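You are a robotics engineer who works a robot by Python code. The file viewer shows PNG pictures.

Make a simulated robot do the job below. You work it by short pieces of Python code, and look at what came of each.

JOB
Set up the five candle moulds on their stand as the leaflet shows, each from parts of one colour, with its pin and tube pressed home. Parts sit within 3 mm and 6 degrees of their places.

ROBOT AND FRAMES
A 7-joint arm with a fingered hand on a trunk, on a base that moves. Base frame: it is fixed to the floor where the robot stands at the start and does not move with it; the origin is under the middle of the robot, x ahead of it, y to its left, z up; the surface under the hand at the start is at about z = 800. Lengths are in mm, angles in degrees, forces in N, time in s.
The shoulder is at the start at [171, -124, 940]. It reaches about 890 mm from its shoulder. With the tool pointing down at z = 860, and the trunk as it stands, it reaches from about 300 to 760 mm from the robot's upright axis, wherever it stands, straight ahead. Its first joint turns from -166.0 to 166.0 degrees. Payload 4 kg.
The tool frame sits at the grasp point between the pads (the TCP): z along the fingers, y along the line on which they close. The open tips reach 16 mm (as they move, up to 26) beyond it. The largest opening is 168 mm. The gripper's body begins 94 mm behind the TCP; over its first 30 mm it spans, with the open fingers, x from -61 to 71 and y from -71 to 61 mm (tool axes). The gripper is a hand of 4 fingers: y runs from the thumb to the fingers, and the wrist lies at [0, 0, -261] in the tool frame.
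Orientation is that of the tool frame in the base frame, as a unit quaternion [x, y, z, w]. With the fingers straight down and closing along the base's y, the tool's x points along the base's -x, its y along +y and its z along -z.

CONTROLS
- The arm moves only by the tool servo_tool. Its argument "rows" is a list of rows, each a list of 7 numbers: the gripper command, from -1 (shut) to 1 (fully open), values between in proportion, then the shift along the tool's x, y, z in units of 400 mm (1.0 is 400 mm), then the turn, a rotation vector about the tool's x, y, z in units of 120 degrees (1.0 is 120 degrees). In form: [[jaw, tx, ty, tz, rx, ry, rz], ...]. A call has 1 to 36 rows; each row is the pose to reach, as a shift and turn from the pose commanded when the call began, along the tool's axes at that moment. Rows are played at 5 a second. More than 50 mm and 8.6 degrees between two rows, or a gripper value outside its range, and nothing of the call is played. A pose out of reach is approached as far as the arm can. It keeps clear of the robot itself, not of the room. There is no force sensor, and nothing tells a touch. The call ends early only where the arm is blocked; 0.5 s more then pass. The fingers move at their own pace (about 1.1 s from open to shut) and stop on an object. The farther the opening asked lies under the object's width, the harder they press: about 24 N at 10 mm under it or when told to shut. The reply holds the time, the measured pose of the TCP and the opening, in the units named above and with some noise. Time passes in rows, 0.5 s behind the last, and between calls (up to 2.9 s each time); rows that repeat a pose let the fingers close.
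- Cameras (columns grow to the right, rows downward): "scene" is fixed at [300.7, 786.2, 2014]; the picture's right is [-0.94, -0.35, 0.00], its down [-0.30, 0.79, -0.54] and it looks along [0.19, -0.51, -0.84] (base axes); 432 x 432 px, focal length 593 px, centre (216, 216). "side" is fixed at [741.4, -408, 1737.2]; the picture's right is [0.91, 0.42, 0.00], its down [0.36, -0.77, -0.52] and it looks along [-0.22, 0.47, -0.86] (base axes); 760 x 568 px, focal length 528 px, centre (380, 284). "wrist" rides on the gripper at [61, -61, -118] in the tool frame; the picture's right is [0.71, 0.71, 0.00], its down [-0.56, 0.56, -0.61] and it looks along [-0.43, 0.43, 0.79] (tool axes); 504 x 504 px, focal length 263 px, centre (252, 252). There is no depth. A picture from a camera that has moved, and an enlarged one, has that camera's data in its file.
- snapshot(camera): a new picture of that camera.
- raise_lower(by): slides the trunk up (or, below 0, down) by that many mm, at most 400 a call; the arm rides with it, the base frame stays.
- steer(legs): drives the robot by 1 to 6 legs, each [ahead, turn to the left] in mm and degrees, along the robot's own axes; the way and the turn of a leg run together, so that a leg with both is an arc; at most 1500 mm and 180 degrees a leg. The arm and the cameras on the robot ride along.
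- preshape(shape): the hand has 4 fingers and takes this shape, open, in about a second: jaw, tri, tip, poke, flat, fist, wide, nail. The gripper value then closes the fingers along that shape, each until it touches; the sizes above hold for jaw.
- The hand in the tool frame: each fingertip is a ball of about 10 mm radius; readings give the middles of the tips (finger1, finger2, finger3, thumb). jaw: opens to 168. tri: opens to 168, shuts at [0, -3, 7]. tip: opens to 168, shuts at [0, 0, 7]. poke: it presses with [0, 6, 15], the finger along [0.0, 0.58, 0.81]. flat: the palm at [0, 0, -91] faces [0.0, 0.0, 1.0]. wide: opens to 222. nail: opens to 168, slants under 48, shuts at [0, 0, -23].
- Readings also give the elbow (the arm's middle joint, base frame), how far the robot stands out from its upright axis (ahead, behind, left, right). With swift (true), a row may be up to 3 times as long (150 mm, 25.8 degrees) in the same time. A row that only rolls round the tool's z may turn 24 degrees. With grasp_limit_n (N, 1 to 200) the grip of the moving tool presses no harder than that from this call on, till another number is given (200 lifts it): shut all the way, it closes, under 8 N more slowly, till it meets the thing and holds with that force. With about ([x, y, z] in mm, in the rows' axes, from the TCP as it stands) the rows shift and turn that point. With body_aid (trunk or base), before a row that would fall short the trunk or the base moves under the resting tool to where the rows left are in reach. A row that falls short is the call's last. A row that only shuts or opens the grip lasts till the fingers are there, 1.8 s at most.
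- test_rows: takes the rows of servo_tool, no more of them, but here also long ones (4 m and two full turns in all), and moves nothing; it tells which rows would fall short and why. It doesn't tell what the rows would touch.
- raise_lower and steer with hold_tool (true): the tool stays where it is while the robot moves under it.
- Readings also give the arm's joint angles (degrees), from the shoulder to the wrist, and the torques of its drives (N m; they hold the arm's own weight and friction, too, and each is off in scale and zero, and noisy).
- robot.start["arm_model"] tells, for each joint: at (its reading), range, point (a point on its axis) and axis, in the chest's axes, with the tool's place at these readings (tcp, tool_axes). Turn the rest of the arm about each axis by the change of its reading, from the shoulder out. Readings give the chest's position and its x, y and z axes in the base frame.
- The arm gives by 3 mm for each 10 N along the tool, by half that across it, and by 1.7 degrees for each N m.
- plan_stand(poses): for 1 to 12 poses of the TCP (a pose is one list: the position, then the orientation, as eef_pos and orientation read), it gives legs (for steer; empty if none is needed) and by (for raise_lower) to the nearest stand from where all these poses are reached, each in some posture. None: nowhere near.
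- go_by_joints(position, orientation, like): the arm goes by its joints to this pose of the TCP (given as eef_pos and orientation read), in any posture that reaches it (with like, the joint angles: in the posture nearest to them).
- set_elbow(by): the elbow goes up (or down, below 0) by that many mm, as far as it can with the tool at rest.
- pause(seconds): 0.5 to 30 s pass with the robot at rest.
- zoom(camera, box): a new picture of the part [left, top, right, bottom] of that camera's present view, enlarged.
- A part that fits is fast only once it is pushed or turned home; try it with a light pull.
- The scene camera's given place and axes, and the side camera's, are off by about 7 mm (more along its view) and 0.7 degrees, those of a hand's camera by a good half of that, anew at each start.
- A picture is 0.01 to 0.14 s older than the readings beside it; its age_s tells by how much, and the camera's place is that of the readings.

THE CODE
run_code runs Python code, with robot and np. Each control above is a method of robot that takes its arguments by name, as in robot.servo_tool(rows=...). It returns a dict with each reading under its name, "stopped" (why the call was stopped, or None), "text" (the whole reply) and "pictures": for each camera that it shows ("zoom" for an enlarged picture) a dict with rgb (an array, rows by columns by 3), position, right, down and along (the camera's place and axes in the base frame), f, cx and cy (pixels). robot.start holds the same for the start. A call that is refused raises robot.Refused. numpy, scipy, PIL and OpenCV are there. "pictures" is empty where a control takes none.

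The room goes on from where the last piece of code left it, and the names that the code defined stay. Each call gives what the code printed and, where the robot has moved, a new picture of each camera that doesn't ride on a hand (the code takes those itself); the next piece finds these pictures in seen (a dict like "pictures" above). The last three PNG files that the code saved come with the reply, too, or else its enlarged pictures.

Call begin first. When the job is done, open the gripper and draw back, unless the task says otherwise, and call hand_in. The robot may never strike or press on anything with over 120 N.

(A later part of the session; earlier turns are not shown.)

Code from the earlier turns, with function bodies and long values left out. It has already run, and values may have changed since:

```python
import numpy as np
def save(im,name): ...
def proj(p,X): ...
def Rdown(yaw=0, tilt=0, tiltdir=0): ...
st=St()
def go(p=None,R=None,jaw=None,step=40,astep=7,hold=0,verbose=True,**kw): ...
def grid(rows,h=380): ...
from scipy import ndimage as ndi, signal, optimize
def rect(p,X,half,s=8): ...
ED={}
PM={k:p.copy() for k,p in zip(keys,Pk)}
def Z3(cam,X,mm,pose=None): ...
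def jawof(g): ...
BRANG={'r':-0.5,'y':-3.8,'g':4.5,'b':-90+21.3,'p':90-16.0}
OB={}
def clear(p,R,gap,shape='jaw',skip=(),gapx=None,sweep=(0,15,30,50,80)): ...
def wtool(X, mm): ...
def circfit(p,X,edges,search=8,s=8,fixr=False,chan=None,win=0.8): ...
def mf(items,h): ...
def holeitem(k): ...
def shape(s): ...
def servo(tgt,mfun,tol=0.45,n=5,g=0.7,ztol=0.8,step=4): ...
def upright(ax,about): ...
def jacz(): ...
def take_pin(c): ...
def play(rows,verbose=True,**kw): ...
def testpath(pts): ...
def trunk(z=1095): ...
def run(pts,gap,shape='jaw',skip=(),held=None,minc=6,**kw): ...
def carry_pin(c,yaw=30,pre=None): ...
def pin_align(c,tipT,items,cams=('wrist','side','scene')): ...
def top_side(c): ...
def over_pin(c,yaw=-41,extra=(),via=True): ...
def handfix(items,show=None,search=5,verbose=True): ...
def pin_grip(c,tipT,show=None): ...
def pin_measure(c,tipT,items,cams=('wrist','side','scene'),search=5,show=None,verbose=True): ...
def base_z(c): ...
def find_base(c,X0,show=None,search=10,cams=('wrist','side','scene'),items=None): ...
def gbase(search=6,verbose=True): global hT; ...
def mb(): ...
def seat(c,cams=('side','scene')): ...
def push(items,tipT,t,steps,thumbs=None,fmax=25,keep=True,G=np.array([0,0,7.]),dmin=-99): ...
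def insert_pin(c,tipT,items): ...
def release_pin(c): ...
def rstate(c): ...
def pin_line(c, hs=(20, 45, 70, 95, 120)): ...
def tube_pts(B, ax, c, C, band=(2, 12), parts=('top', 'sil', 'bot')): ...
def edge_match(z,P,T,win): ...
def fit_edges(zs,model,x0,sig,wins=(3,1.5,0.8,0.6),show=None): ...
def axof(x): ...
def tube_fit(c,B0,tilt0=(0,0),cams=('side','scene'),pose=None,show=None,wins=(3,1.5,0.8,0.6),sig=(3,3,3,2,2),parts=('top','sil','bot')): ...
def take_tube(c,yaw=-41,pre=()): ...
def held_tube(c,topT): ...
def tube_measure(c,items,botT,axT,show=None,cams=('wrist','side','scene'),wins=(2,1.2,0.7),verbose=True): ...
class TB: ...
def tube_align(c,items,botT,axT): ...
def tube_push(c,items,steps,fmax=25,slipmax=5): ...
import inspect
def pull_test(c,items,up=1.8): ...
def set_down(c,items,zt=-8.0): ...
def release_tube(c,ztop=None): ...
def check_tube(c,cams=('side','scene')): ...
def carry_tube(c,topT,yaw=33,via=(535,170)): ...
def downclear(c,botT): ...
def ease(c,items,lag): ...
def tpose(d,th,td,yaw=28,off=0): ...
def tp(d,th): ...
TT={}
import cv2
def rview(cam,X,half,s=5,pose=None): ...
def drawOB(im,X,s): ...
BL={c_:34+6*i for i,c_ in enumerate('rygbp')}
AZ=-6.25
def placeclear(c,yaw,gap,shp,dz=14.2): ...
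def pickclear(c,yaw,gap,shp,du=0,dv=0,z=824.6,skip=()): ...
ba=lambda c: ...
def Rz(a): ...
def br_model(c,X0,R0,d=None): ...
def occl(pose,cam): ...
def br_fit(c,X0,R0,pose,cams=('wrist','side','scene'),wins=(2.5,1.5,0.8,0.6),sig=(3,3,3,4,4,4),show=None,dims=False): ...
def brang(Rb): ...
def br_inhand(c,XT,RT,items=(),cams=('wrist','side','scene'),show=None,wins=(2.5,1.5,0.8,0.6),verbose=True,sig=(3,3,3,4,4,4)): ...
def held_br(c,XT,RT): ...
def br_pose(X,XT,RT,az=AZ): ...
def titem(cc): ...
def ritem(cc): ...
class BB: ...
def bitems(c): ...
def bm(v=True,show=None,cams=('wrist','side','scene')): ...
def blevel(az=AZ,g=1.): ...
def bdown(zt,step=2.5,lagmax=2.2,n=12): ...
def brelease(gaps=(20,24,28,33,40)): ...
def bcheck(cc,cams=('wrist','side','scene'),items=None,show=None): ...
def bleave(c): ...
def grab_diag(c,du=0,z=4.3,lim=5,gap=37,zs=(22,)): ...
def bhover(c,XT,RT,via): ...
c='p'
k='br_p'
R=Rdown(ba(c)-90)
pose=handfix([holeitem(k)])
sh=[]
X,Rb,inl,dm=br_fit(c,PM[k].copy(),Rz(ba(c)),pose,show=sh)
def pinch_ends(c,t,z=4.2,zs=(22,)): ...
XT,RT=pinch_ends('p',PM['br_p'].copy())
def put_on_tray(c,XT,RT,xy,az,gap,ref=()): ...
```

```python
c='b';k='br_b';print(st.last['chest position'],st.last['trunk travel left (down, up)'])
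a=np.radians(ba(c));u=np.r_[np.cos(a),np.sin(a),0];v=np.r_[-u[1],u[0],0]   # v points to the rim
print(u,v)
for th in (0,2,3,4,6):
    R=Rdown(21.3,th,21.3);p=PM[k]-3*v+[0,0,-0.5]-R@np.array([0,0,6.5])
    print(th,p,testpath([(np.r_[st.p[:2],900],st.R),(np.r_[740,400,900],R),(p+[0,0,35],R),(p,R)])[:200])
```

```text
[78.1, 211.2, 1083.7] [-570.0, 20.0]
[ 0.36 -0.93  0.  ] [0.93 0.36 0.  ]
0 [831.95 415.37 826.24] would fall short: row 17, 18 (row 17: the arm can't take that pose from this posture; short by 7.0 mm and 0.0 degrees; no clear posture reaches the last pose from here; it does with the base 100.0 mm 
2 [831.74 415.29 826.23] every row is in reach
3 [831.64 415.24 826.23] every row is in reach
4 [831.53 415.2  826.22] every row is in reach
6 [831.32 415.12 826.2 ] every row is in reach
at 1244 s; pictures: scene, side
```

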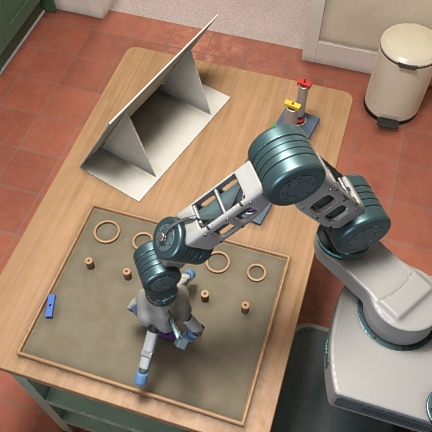

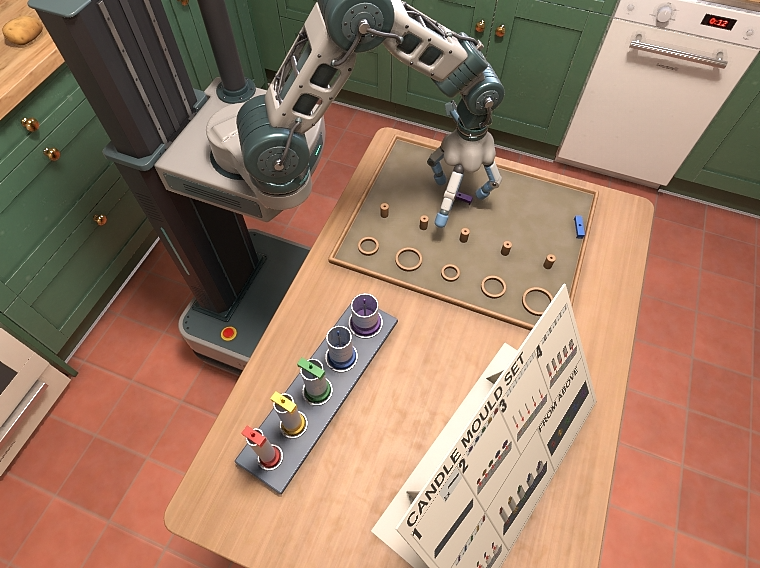

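```python
R=Rdown(21.3,3,21.3);pb=PM[k]-3*v+[0,0,-0.5]-R@np.array([0,0,6.5])
go(jaw=jawof(58),hold=1,verbose=False)
run([(np.r_[st.p[:2],900],st.R,20),(np.r_[720,405,900],R),(pb+[0,0,35],R,20)],58,'tip')
pose=handfix([holeitem(k)]);sh=[]
X,Rb,inl,dm=br_fit(c,PM[k].copy(),Rz(ba(c)),pose,show=sh);print(X-PM[k],brang(Rb),inl,st.last['chest position'])
# rim: profile across the rim seen from three cameras
ra=np.array([845.5,532.5]);rb=np.array([871.5,143.]);e=(rb-ra)/np.linalg.norm(rb-ra);n_=np.array([-e[1],e[0]]);print(n_)
P0=ra+e*((np.array([850,352.])-ra)@e)
strips=[]
for cam in ('wrist','side','scene'):
    z=Z3(cam,np.r_[P0,812],32,pose);s=np.linspace(-16,16,641);l=np.linspace(-10,10,120)
    Q=np.zeros((120,641,3));Q[...,:2]=P0+s[None,:,None]*n_+l[:,None,None]*e;Q[...,2]=812
    q=proj(z,Q).astype('f4')-0.5;im=cv2.remap(z['rgb'],q[...,0],q[...,1],cv2.INTER_LINEAR)
    C=z['position']-np.r_[P0,812];sl=-(C[:2]@n_)/C[2];print(cam,'slope %.2f'%sl)
    for a_ in range(0,641,40): cv2.line(im,(a_,0),(a_,8 if a_!=320 else 20),(255,255,0),1)
    strips.append(im)
save(np.vstack(strips),'z2.png');save(grid([sh],520),'z1.png')
```

```text
(26.1, 'br_b', 'th', array([832., 415., 861.])) every row is in reach
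at [832.5 416.7 860.6] err [ 0.86  1.46 -0.63] rot [ 0.01  0.09 -0.32] gap 58.3 q [-1.4, -14.3, 72.1, 27.6, -0.4, 77.4, -91.3]
handfix ['br_b'] true-cmd [ 0.64  2.25 -0.39] true-meas [-0.22  0.8   0.24  0.01  0.    0.  ] res [0.  0.1 0. ]
[ 0.11  0.02 -0.01] [-68.63  -0.81  -0.3 ] [148, 143, 120] [78.7, 210.3, 1087.4]
[1.   0.07]
wrist slope 0.41
side slope 0.18
scene slope 0.44
at 1252 s; pictures: scene, side, z2.png, z1.png
```

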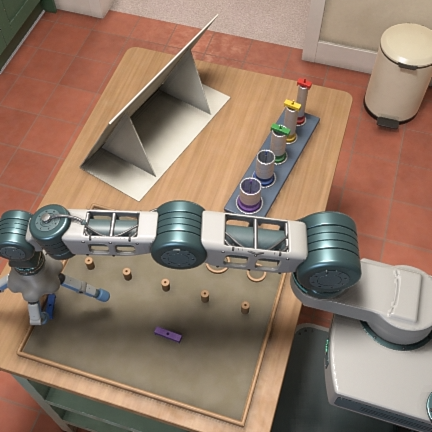

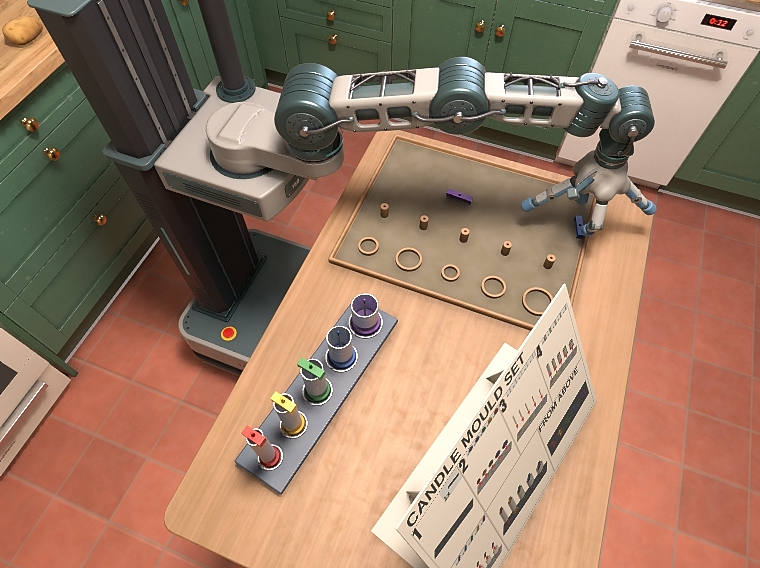

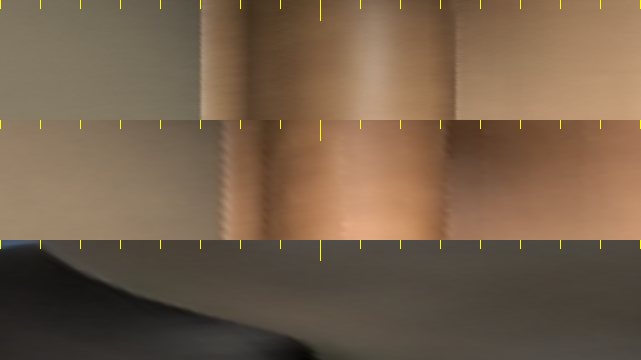

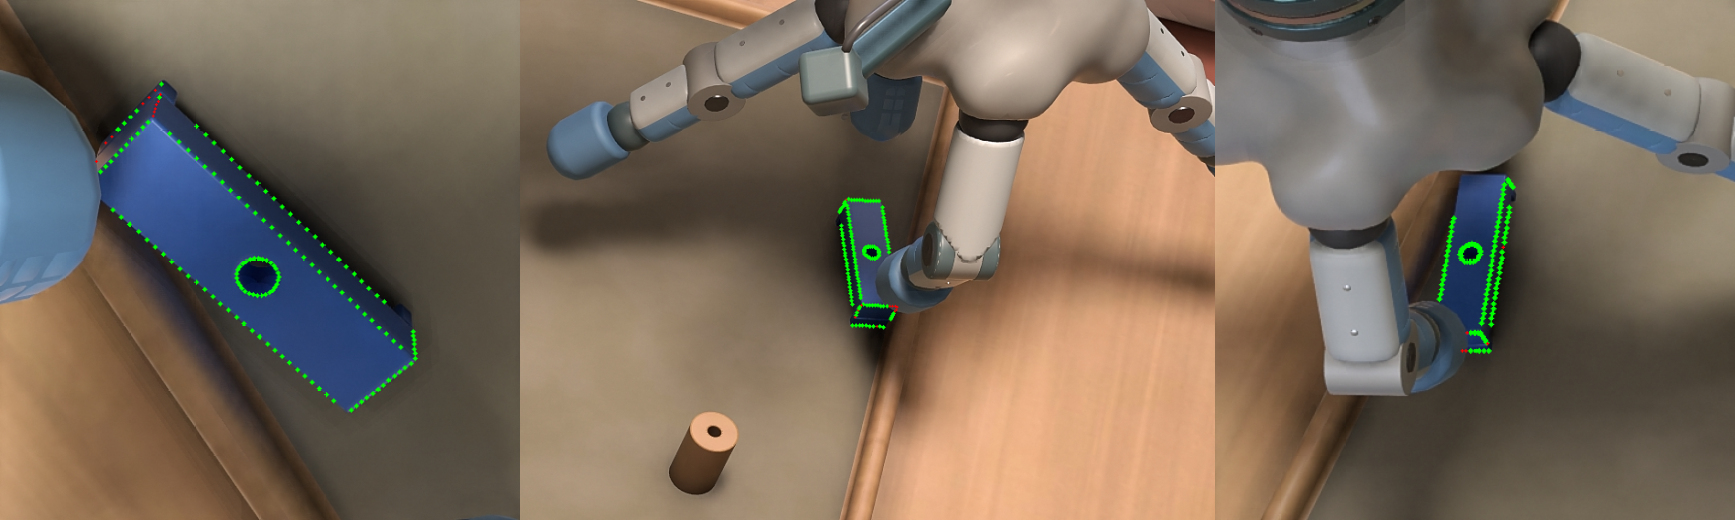

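```python
OB['rim'][1]=('cap',np.r_[ra+2.1*n_,813.8],np.r_[rb+2.1*n_,813.8],4.2)
R=Rdown(17.2,3,17.2);h=np.array([0,0,6.5]);tb=PM[k]-3.35*v-0.8*u+[0,0,-1.5]
print(clear(tb-R@h,R,58,'droop',skip=[k]),clear(tb-R@h,R,58,'droop'),testpath([(tb-R@h+[0,0,20],R),(tb-R@h-[0,0,2],R)]))
go(tb-R@h+[0,-2,22],R,step=8,astep=2,hold=1)
m=mf([holeitem(k)],h)
servo(tb+[0,0,16],m,tol=0.8,n=3,ztol=2);assert st.nob==1
servo(tb+[0,0,4],m,step=3,tol=0.8,n=3,g=0.5,ztol=1.2);servo(tb,m,tol=0.7,n=4,g=0.45,ztol=0.7,step=2)
Xq=tb+37*u*1.0
save(grid([[wtool([0,0,6],50)['rgb'],Z3('side',tb,50)['rgb'],Z3('scene',tb,50)['rgb']]],520),'z1.png');print(st.last['fingertips'],st.last['joint angles'],st.last['chest position'])
```

```text
(1.5, 'rim', 'th') (1.5, 'rim', 'th') every row is in reach
at [830.2 414.1 846.6] err [-0.81  0.21 -0.63] rot [-0.12  0.09 -0.07] gap 58.3 q [0.2, -16.5, 71.9, 30.8, 0.9, 74.5, -88.0]
servo left [ 0.21  0.45 -0.63] after 1 gap 58.3 tq [-18.53, -6.63]
servo left [ 0.43 -0.66 -0.22] after 2 gap 58.3 tq [-18.57, -6.36]
servo left [-0.18 -0.96  1.47] after 3 gap 58.3 tq [-18.68, -6.09]
[[124.2, 0.0, -13.0], [-0.1, 39.0, 7.0], [-124.1, -0.3, -12.8], [-0.3, -38.8, 7.2]] [-0.3, -15.9, 74.2, 30.7, 0.7, 72.2, -88.1] [78.6, 210.3, 1087.4]
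at 1261 s; pictures: scene, side, z1.png
```

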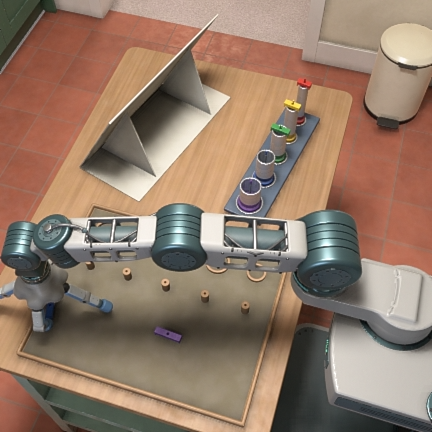

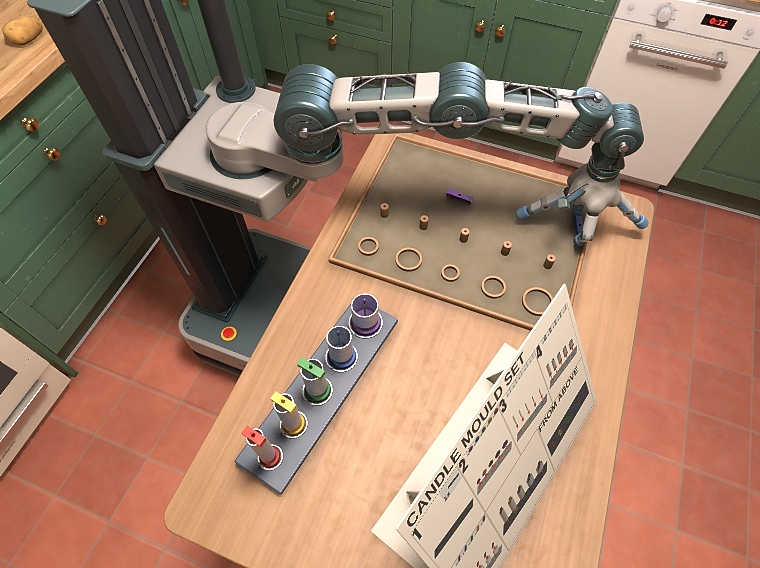

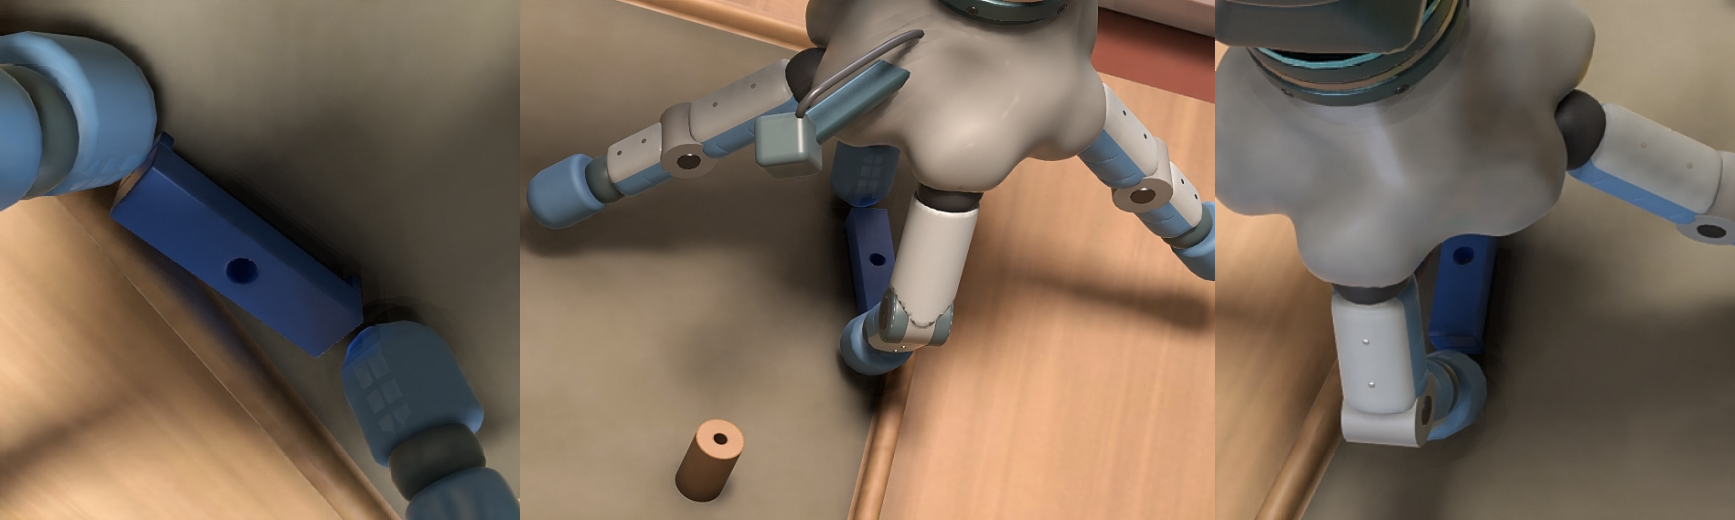

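```python
go(st.p+[0,0,1.2],step=1,hold=1,verbose=False);print(m()-tb)
p,R=st.true;XT=R.T@(PM[k]-p);RT=R.T@Rz(ba(c));print('expected in hand',XT)
go(jaw=jawof(53),hold=2,grasp_limit_n=5,verbose=False);go(jaw=jawof(40),hold=7,verbose=False);print(st.last['fingertips'],st.last['finger_gap'])
b=wtool([0,0,6],50)['rgb']
go(st.p+[-1.5,0,3.5],step=1.5,hold=1,verbose=False)
sh=[];X,Rb,XT,RT=br_inhand(c,XT,RT,[],show=sh,sig=(2,2,2,3,3,3),wins=(2.5,1.5,0.8,0.6))
save(grid([[b]+sh],450),'z3.png');print(st.last['fingertips'])
```

```text
[-1.06 -0.69  1.44]
expected in hand [-4.61 -0.22  6.66]
[[102.1, 0.6, 2.5], [0.4, 33.3, 5.5], [-102.0, 0.3, 2.5], [-0.8, -33.7, 6.5]] 50.6
bridge [834.47 415.26 825.89] az,pitch,roll [-70.48   1.95  -0.15] tool [-3.56 -0.81  4.89] [111, 82, 31] n 0
[[102.1, 0.6, 2.5], [0.4, 33.3, 5.5], [-102.0, 0.3, 2.5], [-0.8, -33.7, 6.5]]
at 1266 s; pictures: scene, side, z3.png
```

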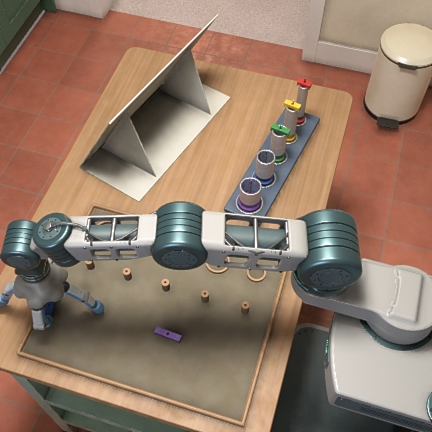

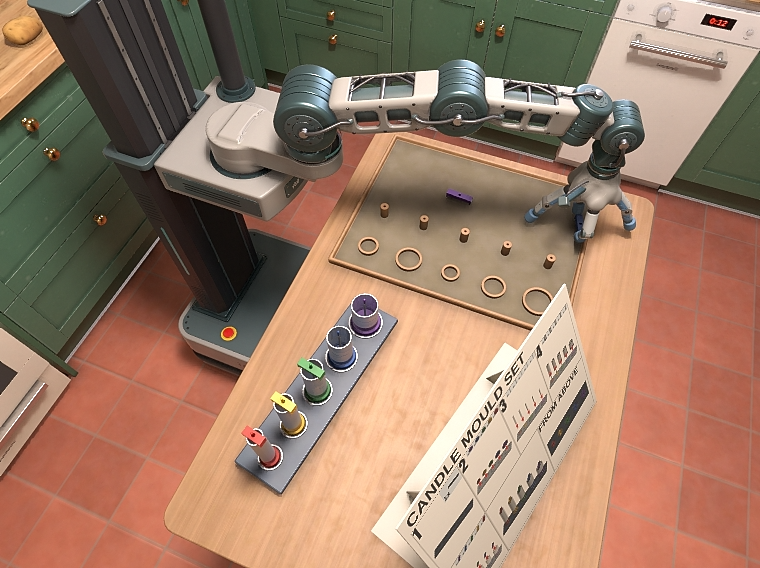

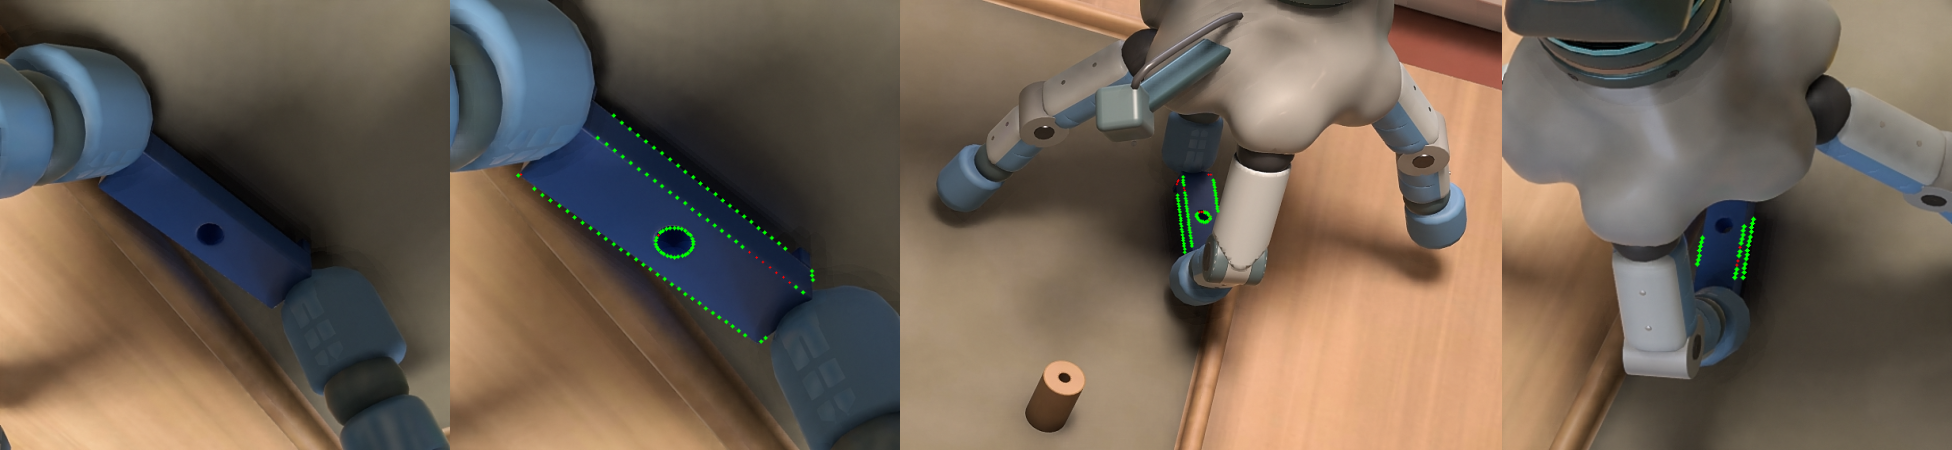

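```python
src=inspect.getsource(put_on_tray).replace('872','842');exec(src)
OB.pop('br_b')
run([(st.p+[-3,0,6],st.R,3),(np.r_[790,410,841],st.R,10)],47,'droop',minc=0)
X,Rb,XT,RT=br_inhand(c,XT,RT,[],sig=(2,2,2,3,3,3),wins=(2.5,1.5,0.8,0.6))
assert abs(brang(Rb)[2])<6
put_on_tray('b',XT,RT,(718,402),-30,64)
```

```text
(12.2, 'rim', 'th', array([827., 415., 837.])) every row is in reach
at [789.1 410.2 840.1] err [-0.9  0.2 -0.9] rot [-0.01  0.1   0.07] gap 39.9 q [14.1, -35.5, 61.6, 51.5, 1.1, 64.1, -83.1]
bridge [794.02 409.12 836.96] az,pitch,roll [-69.03 -12.84   4.58] tool [-4.22 -2.5   3.36] [23, 3, 0] n 0
spot (12.1, 'hold_p', 'f1')
(11.7, 'rim', 'f3', array([769., 407., 842.])) every row is in reach
at [713.1 401.3 831.6] err [ 0.04  1.06 -1.38] rot [-0.07 -0.27 -0.15] gap 38.8 q [24.4, -61.0, 48.5, 78.8, 19.8, 48.0, -122.1]
bridge [717.18 406.38 830.01] az,pitch,roll [-31.84  -0.69  -0.23] tool [-6.51 -0.29  1.59] [4, 3] n 0
bridge [717.68 402.22 826.16] az,pitch,roll [-29.89   0.12   0.17] tool [-4.28 -2.5   3.33] [2, 0] n 0
bridge [717.74 402.41 825.91] az,pitch,roll [-30.25  -0.07   0.23] tool [-4.39 -2.51  3.28] [1, 0] n 0
bridge [716.8  401.33 825.16] az,pitch,roll [-29.65   0.08   0.35] tool [-3.05 -2.47  3.96] [2, 0] n 0
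bridge [717.77 402.51 825.85] az,pitch,roll [-29.03   0.04   0.55] tool [-4.47 -2.51  3.24] [2, 0] n 0
[[124.4, -0.4, -13.6], [0.1, 43.2, 6.1], [-123.7, -0.2, -12.1], [0.2, -42.1, 6.5]]
lies at [718.75 402.01 820.24] [-28.94   0.03  -0.  ] [1, 0]
at 1283 s; pictures: scene, side, z1.png
```

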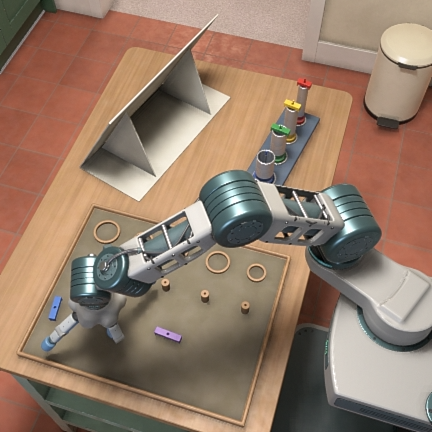

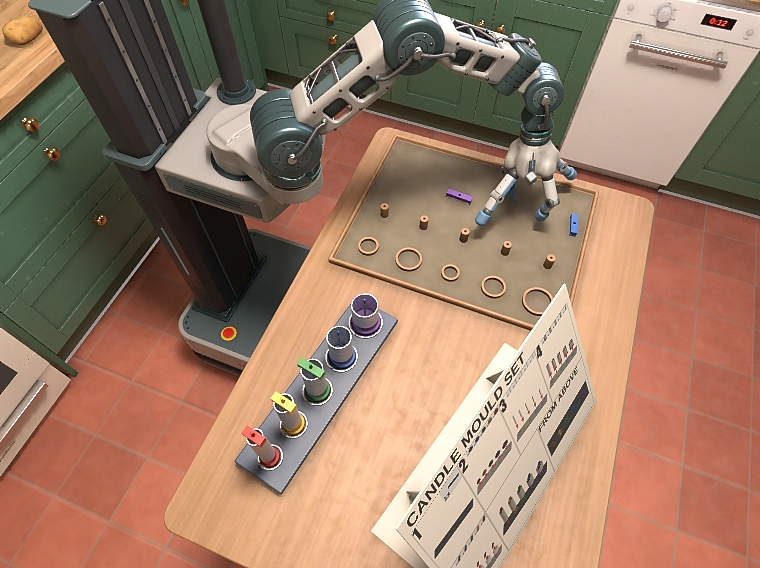

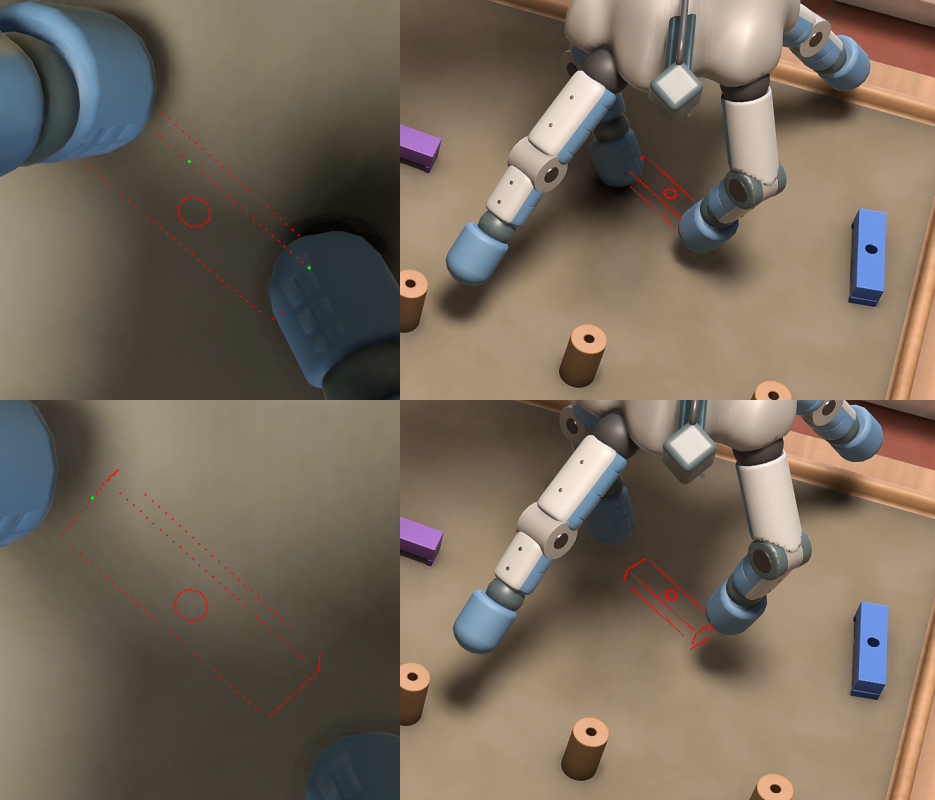

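```python
OB.pop('br_b',None)
run([(np.r_[st.p[:2],895],st.R,12),(np.r_[660,400,930],Rdown(-20),25)],64,'tip')
def find_br(c,X0,show=None):
    z=Z3('side',X0,55);s=4;im=rect(z,np.array(X0,float),50,s).astype(float);n=im.shape[0]
    msk=((im[...,2]>im[...,0]+50)&(im[...,2]>170)) if c=='b' else ((im[...,2]>im[...,1]+40)&(im[...,2]>130))
    msk=ndi.binary_fill_holes(ndi.binary_opening(msk,iterations=2));yy,xx=np.nonzero(msk)
    P=np.c_[X0[0]-(yy-(n-1)/2)/s,X0[1]-(xx-(n-1)/2)/s];w,V=np.linalg.eigh(np.cov(P.T));az=np.degrees(np.arctan(V[1,1]/V[0,1]))
    X,Rb=np.r_[P.mean(0),820.2],Rz(az)
    for wins in ((2.5,1.5,0.8),(0.8,0.6)): sh=[];X,Rb,inl,_=br_fit(c,X,Rb,(st.p,st.R),('side','scene'),wins,(3,3,1,3,3,6),sh)
    if show is not None: show+=sh
    print(c,'lies at',X,brang(Rb),inl);assert max(inl)>80
    k='br_'+c;PM[k]=np.r_[X[:2],820.2];BRANG[c]=brang(Rb)[0];OB[k]=[('box',X[:2].copy(),np.radians(BRANG[c]),BL[c]/2,7,806.4,820.4)]
sh=[];find_br('b',np.r_[822,419,820.2],sh);find_br('p',PM['br_p'],sh);save(grid([sh],360),'z1.png')
for h_ in ('hold_r','hold_b'):
    f=circfit(Z3('side',PM[h_],20),PM[h_],ED[h_],search=4,fixr=True);print(h_,f['X']-PM[h_],f['cover'])
print('diag',[pickclear('b',ba('b')+45,37,'jaw',du=du) for du in (0,-3,-6,-9)],'ends',pickclear('b',ba('b')+90,59,'droop'))
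```

```text
(32.4, 'hold_p', 'f1', array([713., 400., 858.])) every row is in reach
at [660.2 400.7 931.2] err [0.2 0.7 1.2] rot [-0.42 -0.39 -0.28] gap 64.2 q [27.9, -58.9, 33.4, 81.4, 0.8, 65.1, -35.7]
b lies at [822.47 417.1  820.15] [-76.72  -0.45  -2.31] [162, 149]
p lies at [567.14 384.09 820.24] [ 0.27 -0.25  0.86] [165, 116]
hold_r [-0.41  0.54  0.  ] 0.6416666666666667
hold_b [-0.1   0.21  0.  ] 0.9166666666666666
diag [(-3.5, 'rim', 'f3'), (-3.1, 'rim', 'f3'), (-2.6, 'rim', 'f3'), (-2.3, 'rim', 'f3')] ends (12.4, 'rim', 'th')
at 1288 s; pictures: scene, side, z1.png
```

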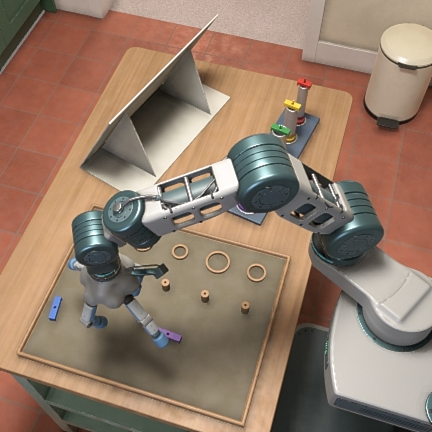

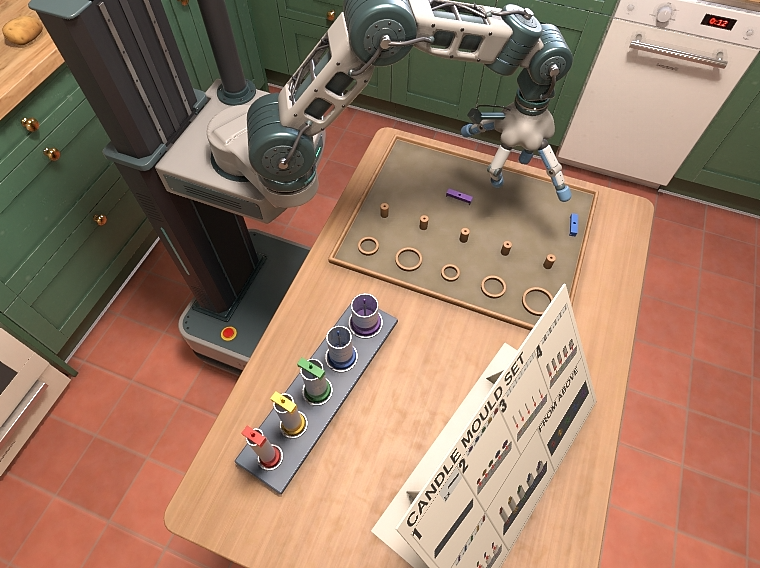

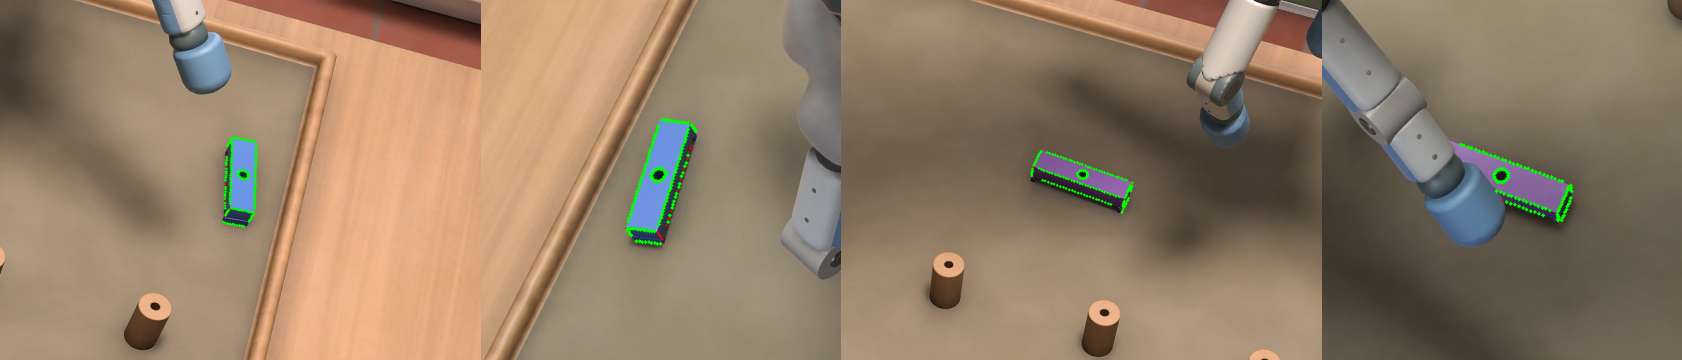

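```python
def br_inhand(c,XT,RT,items=(),cams=('wrist','side','scene'),show=None,wins=(2.5,1.5,0.8,0.6),verbose=True,sig=(3,3,3,4,4,4)):
    pose=handfix(items,verbose=False);st.true=pose;p,R=pose
    X,Rb,inl,_=br_fit(c,p+R@XT,R@RT,pose,cams,wins,sig,show)
    XT=R.T@(X-p);RT=R.T@Rb
    if verbose: print('bridge',X,'az,pitch,roll',brang(Rb),'tool',XT,inl,'n',st.nob)
    assert inl[0]>45,'bridge not seen in hand %s'%inl
    return X,Rb,XT,RT
c='b';k='br_b';yw=ba(c)+90;R=Rdown(yw,2,yw);h=np.array([0,0,6.5]);tb=PM[k]+[0,0,-2.3]
go(jaw=jawof(60),hold=1,verbose=False)
print(clear(tb-R@h,R,60,'droop',skip=[k]))
run([(np.r_[760,410,900],R),(tb-R@h+[0,-1.5,30],R,20)],60,'tip')
m=mf([holeitem(k)],h)
servo(tb+[0,0,16],m,tol=0.8,n=3,ztol=2);assert st.nob==1
servo(tb+[0,0,3],m,step=3,tol=0.7,n=3,g=0.5,ztol=1.2);servo(tb,m,tol=0.6,n=4,g=0.4,ztol=0.7,step=2)
p,R=st.true;XT=R.T@(PM[k]-p);RT=R.T@Rz(ba(c));print('expected in hand',XT);assert abs(XT[0])<1.5 and XT[2]<5.8
go(jaw=jawof(53),hold=2,grasp_limit_n=5,verbose=False);go(jaw=jawof(40),hold=7,verbose=False);print(st.last['fingertips'],st.last['finger_gap'])
b=wtool([0,0,6],50)['rgb']
go(st.p+[0,0,3],step=1.5,hold=1,verbose=False)
sh=[];X,Rb,XT,RT=br_inhand(c,XT,RT,[],show=sh,sig=(2,2,2,3,3,3),wins=(2.5,1.5,0.8,0.6))
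save(grid([[b]+sh],450),'z3.png');print(st.last['fingertips'])
```

```text
(12.3, 'rim', 'th')
(19.6, 'br_b', 'f2', array([822., 416., 854.])) every row is in reach
at [821.5 416.5 853.5] err [-0.75  0.95 -0.9 ] rot [-0.01  0.04  0.05] gap 59.9 q [2.8, -20.3, 69.2, 32.7, 1.2, 76.1, -83.1]
servo left [-0.31 -0.58  0.  ] after 2 gap 59.9 tq [-18.42, -6.16]
servo left [-1.54 -0.3   1.19] after 2 gap 59.9 tq [-18.73, -6.34]
servo left [-0.84 -1.02 -0.27] after 3 gap 59.9 tq [-18.6, -6.32]
expected in hand [ 0.98 -0.8   4.44]
[[101.7, 0.2, 2.4], [0.3, 33.9, 5.8], [-102.6, 0.0, 3.1], [-0.3, -34.3, 5.9]] 51.0
bridge [821.66 415.24 825.65] az,pitch,roll [-76.54   0.07   0.65] tool [ 1.84 -0.68  2.79] [126, 104, 38] n 0
[[101.7, 0.2, 2.4], [0.3, 33.9, 5.8], [-102.6, 0.0, 3.1], [-0.3, -34.3, 5.9]]
at 1303 s; pictures: scene, side, z3.png
```

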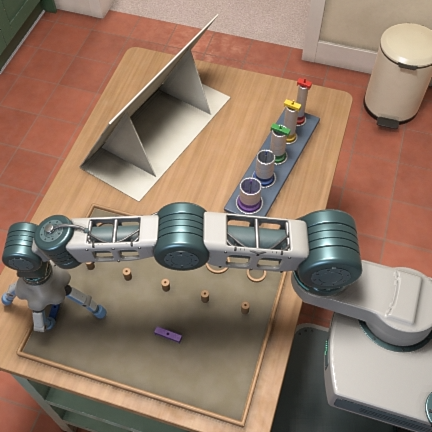

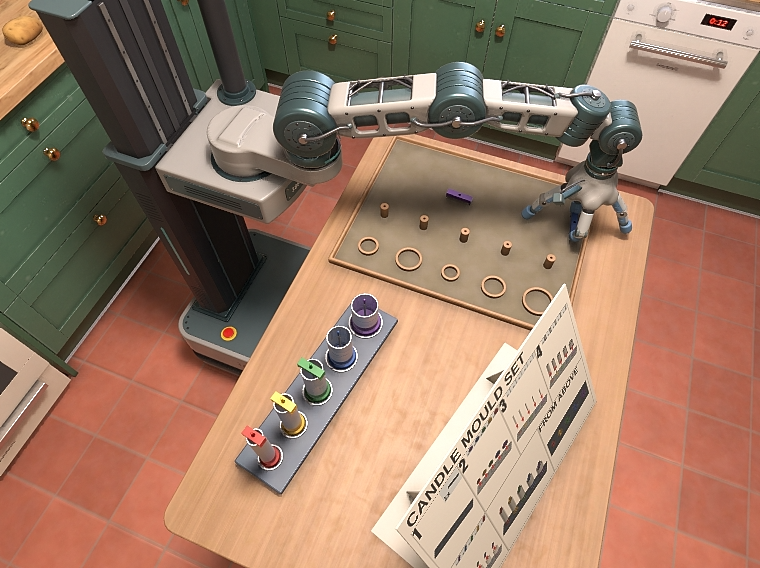

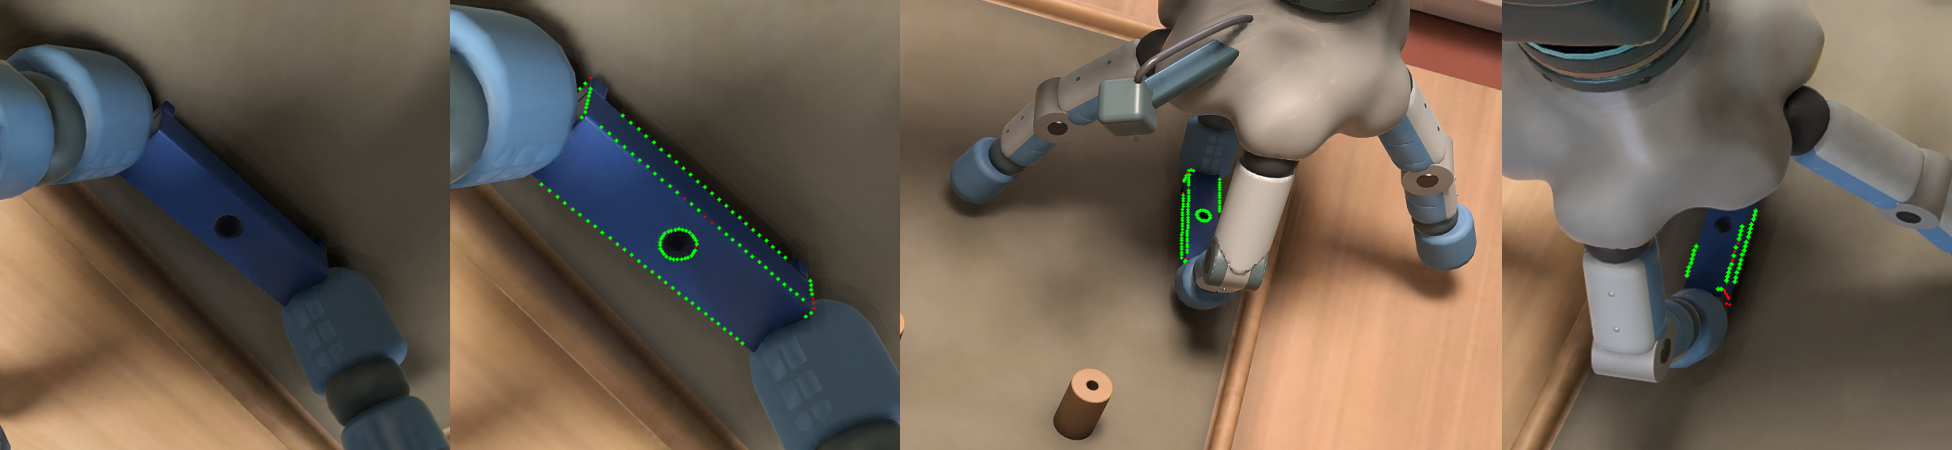

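```python
OB.pop('br_b')
run([(st.p+[-38,-4,-1],st.R,6)],48,'droop',minc=3);assert st.last['finger_gap']>47
def mm_():
    X,Rb,_,_=br_inhand(c,XT,RT,[],wins=(2,1.2,0.7));BB.X,BB.Rb=X,Rb;return X
X=mm_()
for it in range(3):
    if X[2]<821.2: break
    go(st.p+[0,0,max(820.5-X[2],-2.5)],step=1.5,hold=1,verbose=False);X=mm_()
brelease((46,50,54,59,64))
go(st.p+[-3,0,30],step=6,hold=1,verbose=False)
OB.pop('br_b',None)
run([(np.r_[770,410,900],st.R,15),(np.r_[650,400,960],Rdown(-30),30)],64,'tip')
sh=[];find_br('b',np.r_[BB.X[:2],820.2],sh);save(grid([sh],400),'z1.png')
shape('jaw');go(jaw=jawof(38),hold=4,verbose=False);print(st.last['fingertips'])
print([pickclear('b',ba('b')-45,38,'jaw')],testpath([(np.r_[PM['br_b'][:2],890],Rdown(ba('b')-45)),(np.r_[PM['br_b'][:2],822],Rdown(ba('b')-45))]))
```

```text
(11.4, 'rim', 'f3', array([786., 412., 827.])) every row is in reach
at [785.8 412.2 827.6] err [-0.03  0.63  0.45] rot [ 0.02 -0.19 -0.18] gap 51.0 q [16.2, -38.6, 64.2, 48.6, 1.2, 65.2, -78.2]
bridge [783.43 410.13 826.42] az,pitch,roll [-76.85   0.62   2.15] tool [ 2.82 -1.48  1.08] [95, 89, 7] n 0
bridge [783.6  410.62 823.15] az,pitch,roll [-75.74  -1.09   1.51] tool [ 2.59 -0.82  0.96] [117, 84, 31] n 0
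bridge [783.93 411.47 821.44] az,pitch,roll [-76.53   0.34   0.63] tool [ 1.81 -0.13  1.79] [121, 60, 32] n 0
bridge [784.58 412.59 820.45] az,pitch,roll [-76.57   0.23   0.24] tool [1.41 0.09 2.3 ] [126, 73, 31] n 0
[[101.7, 0.2, 2.4], [-0.1, 40.8, 5.9], [-102.6, 0.0, 3.1], [0.0, -40.2, 5.5]]
(58.1, 'hold_b', 'th', array([781., 411., 859.])) every row is in reach
at [650.8 400.7 957.7] err [ 0.8  0.7 -2.3] rot [-0.12 -0.44 -0.27] gap 64.5 q [29.5, -61.6, 30.6, 80.6, 0.9, 68.6, -24.8]
b lies at [784.78 413.8  820.15] [-76.66  -0.52  -3.26] [163, 142]
[[28.7, -0.1, 6.7], [0.3, 29.0, 7.2], [-29.9, -0.1, 6.7], [-0.3, -27.9, 6.7]]
[(29.1, 'rim', 'f2')] every row is in reach
at 1321 s; pictures: scene, side, z1.png
```

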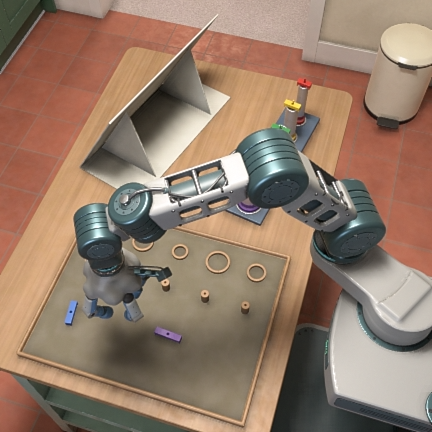

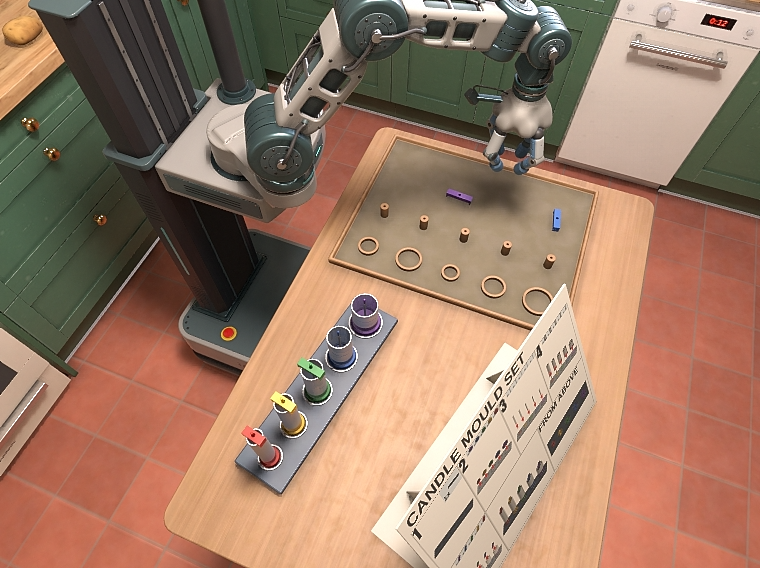

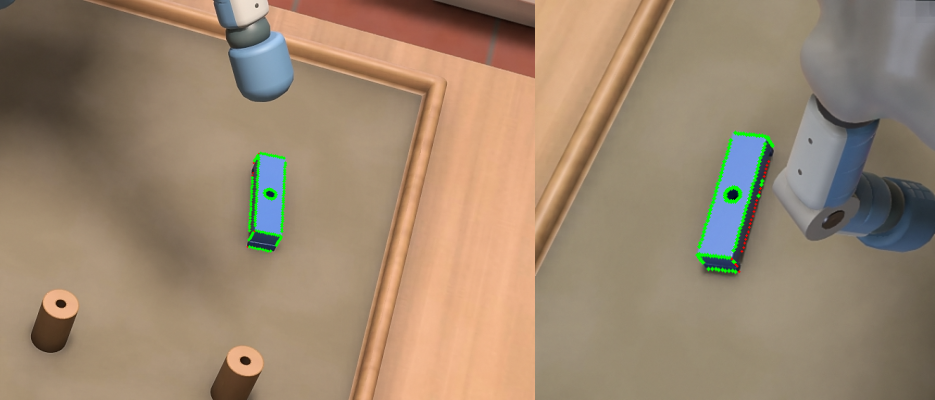

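```python
c='b';k='br_b';R=Rdown(ba(c)-45)
run([(np.r_[740,410,920],R),(np.r_[PM[k][:2],854],R,15)],38,skip=[k])
XT,RT=grab_diag('b',z=4.2,gap=38)
r=robot.pause(seconds=3);st.last=r
X,Rb,XT2,RT2=br_inhand(c,XT,RT,cams=('wrist',),sig=(1,1,0.7,1,1,1.5),wins=(1.5,0.8,0.6));print(st.last['fingertips'])
```

```text
(43.7, 'rim', 'f2', array([785., 414., 854.])) every row is in reach
at [783.6 414.4 853.1] err [-1.18  0.6  -0.9 ] rot [-0.16  0.04 -0.19] gap 37.8 q [8.3, -28.5, 60.2, 50.5, 0.2, 69.4, 55.6]
servo left [ 0.52 -0.22 -0.91] after 1 gap 37.8 tq [-17.79, -6.42]
servo left [-0.13 -0.04  0.07] after 1 gap 37.8 tq [-17.92, -5.96]
servo left [0.29 1.24 0.51] after 3 gap 37.8 tq [-17.74, -6.04]
expected in hand [ 1.21 -0.41  3.69]
[[19.5, 0.6, 4.6], [0.5, 20.9, 4.7], [-20.4, -0.4, 5.3], [0.0, -20.3, 5.1]] 30.6
bridge [785.61 413.3  831.62] az,pitch,roll [-75.89  -0.57   0.27] tool [ 1.57 -2.03  3.17] [101] n 0
bridge [785.54 413.49 831.61] az,pitch,roll [-75.74  -0.63   0.21] tool [ 1.61 -2.14  3.08] [102] n 0
[[20.1, 0.0, 5.6], [0.5, 20.9, 4.7], [-20.4, -0.4, 5.3], [0.0, -20.3, 5.1]]
at 1341 s; pictures: scene, side, z3.png
```

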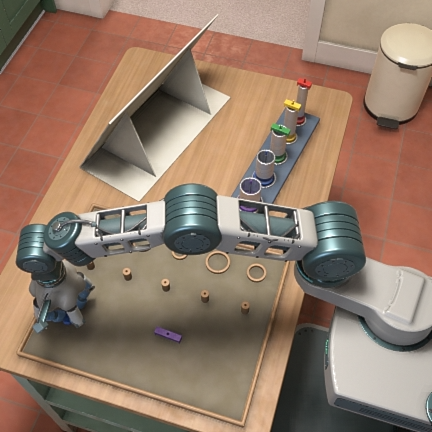

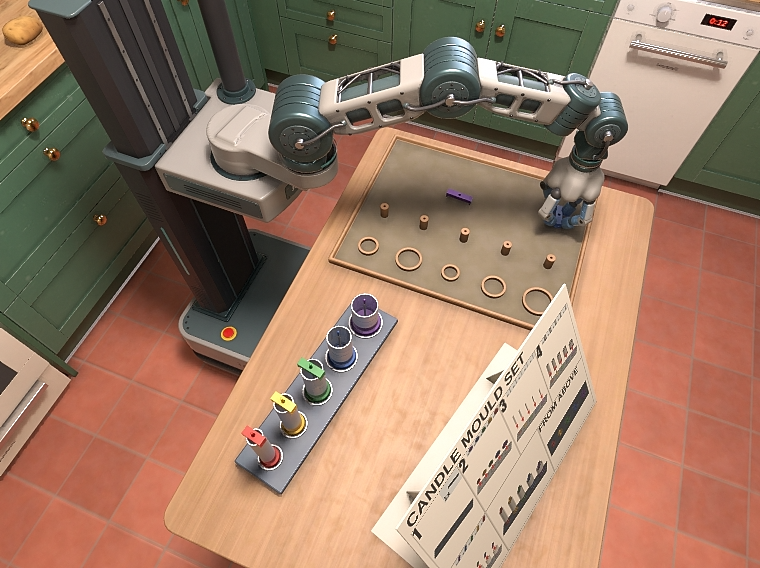

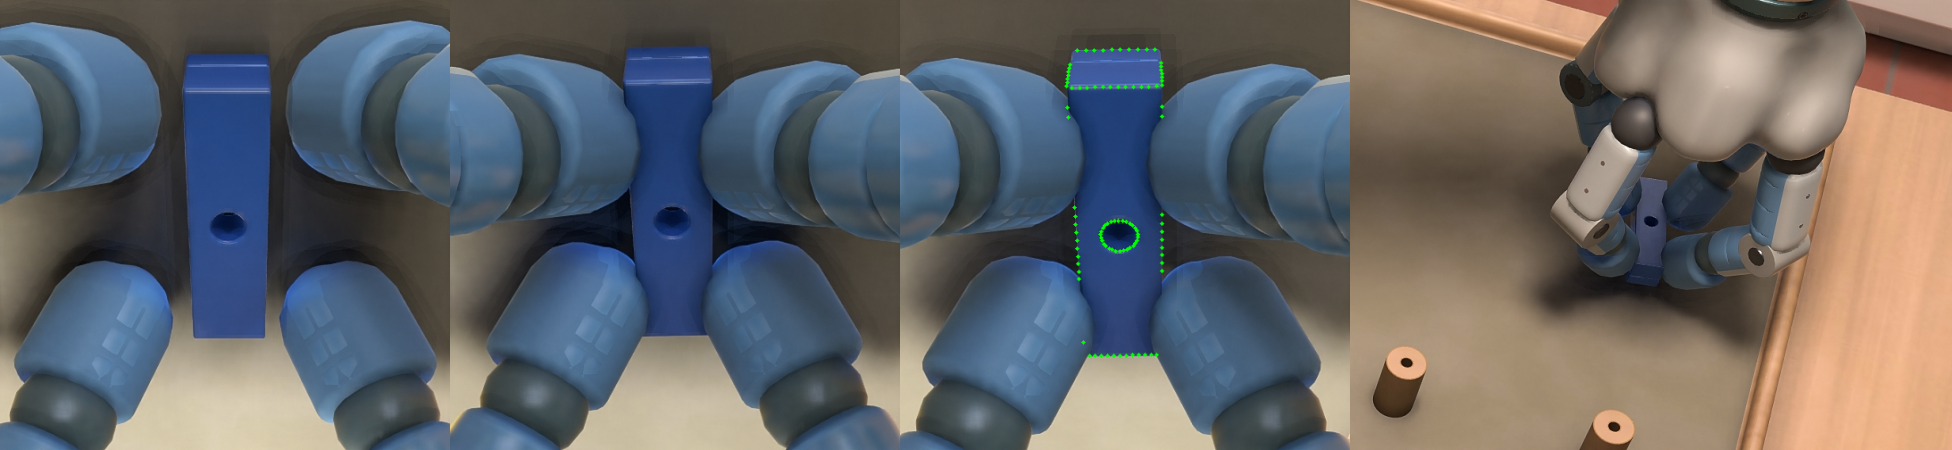

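```python
bhover('b',XT2,RT2,[(680,330,900),(620,100,950),(575,-60,975)])
```

```text
(30.9, 'st_b', 'held', array([512., -80., 954.])) every row is in reach
at [510.7 -79.4 952.6] err [-1.23  0.48 -1.44] rot [-0.09  0.26 -0.37] gap 30.0 q [78.8, -53.1, 11.7, 109.3, 0.3, 58.3, -59.5]
hole-T [-1.2   0.01 46.09] ang [-6.6   1.    1.26] tool [ 1.38 -2.02  3.82] hand z-T 49.9 lag -1.2 n 4 [-10.09, -6.02]
hole-T [-1.21 -0.01 46.06] ang [-6.51  0.96  1.59] tool [ 1.38 -2.    3.78] hand z-T 49.8 lag -1.3 n 4 [-10.09, -6.02]
hole-T [-1.15  0.02 46.06] ang [-6.55  1.02  1.65] tool [ 1.36 -1.97  3.86] hand z-T 49.9 lag -1.2 n 4 [-10.09, -6.02]
hole-T [-0.69  0.8  36.95] ang [-6.65  1.67  1.73] tool [ 1.32 -1.94  3.97] hand z-T 40.9 lag -0.4 n 4 [-10.49, -5.64]
hole-T [ 0.18  1.15 36.75] ang [-6.65  1.8   1.24] tool [ 1.36 -1.98  3.85] hand z-T 40.6 lag -0.3 n 4 [-10.45, -5.56]
hole-T [ 0.59  0.05 35.83] ang [-6.6   1.42  1.57] tool [ 1.34 -1.98  3.81] hand z-T 39.7 lag -0.9 n 4 [-10.33, -5.44]
servo left [-0.59 -0.05  0.17] after 3 gap 30.3 tq [-10.33, -5.44]
hole-T [ 0.6   0.05 35.84] ang [-6.49  1.46  1.72] tool [ 1.38 -2.    3.71] hand z-T 39.6 lag -0.9 n 4 [-10.33, -5.44]
[[20.2, 0.2, 4.5], [0.3, 19.1, 4.7], [-20.4, -0.4, 5.3], [0.2, -22.1, 5.2]]
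at 1354 s; pictures: scene, side, z3.png
```

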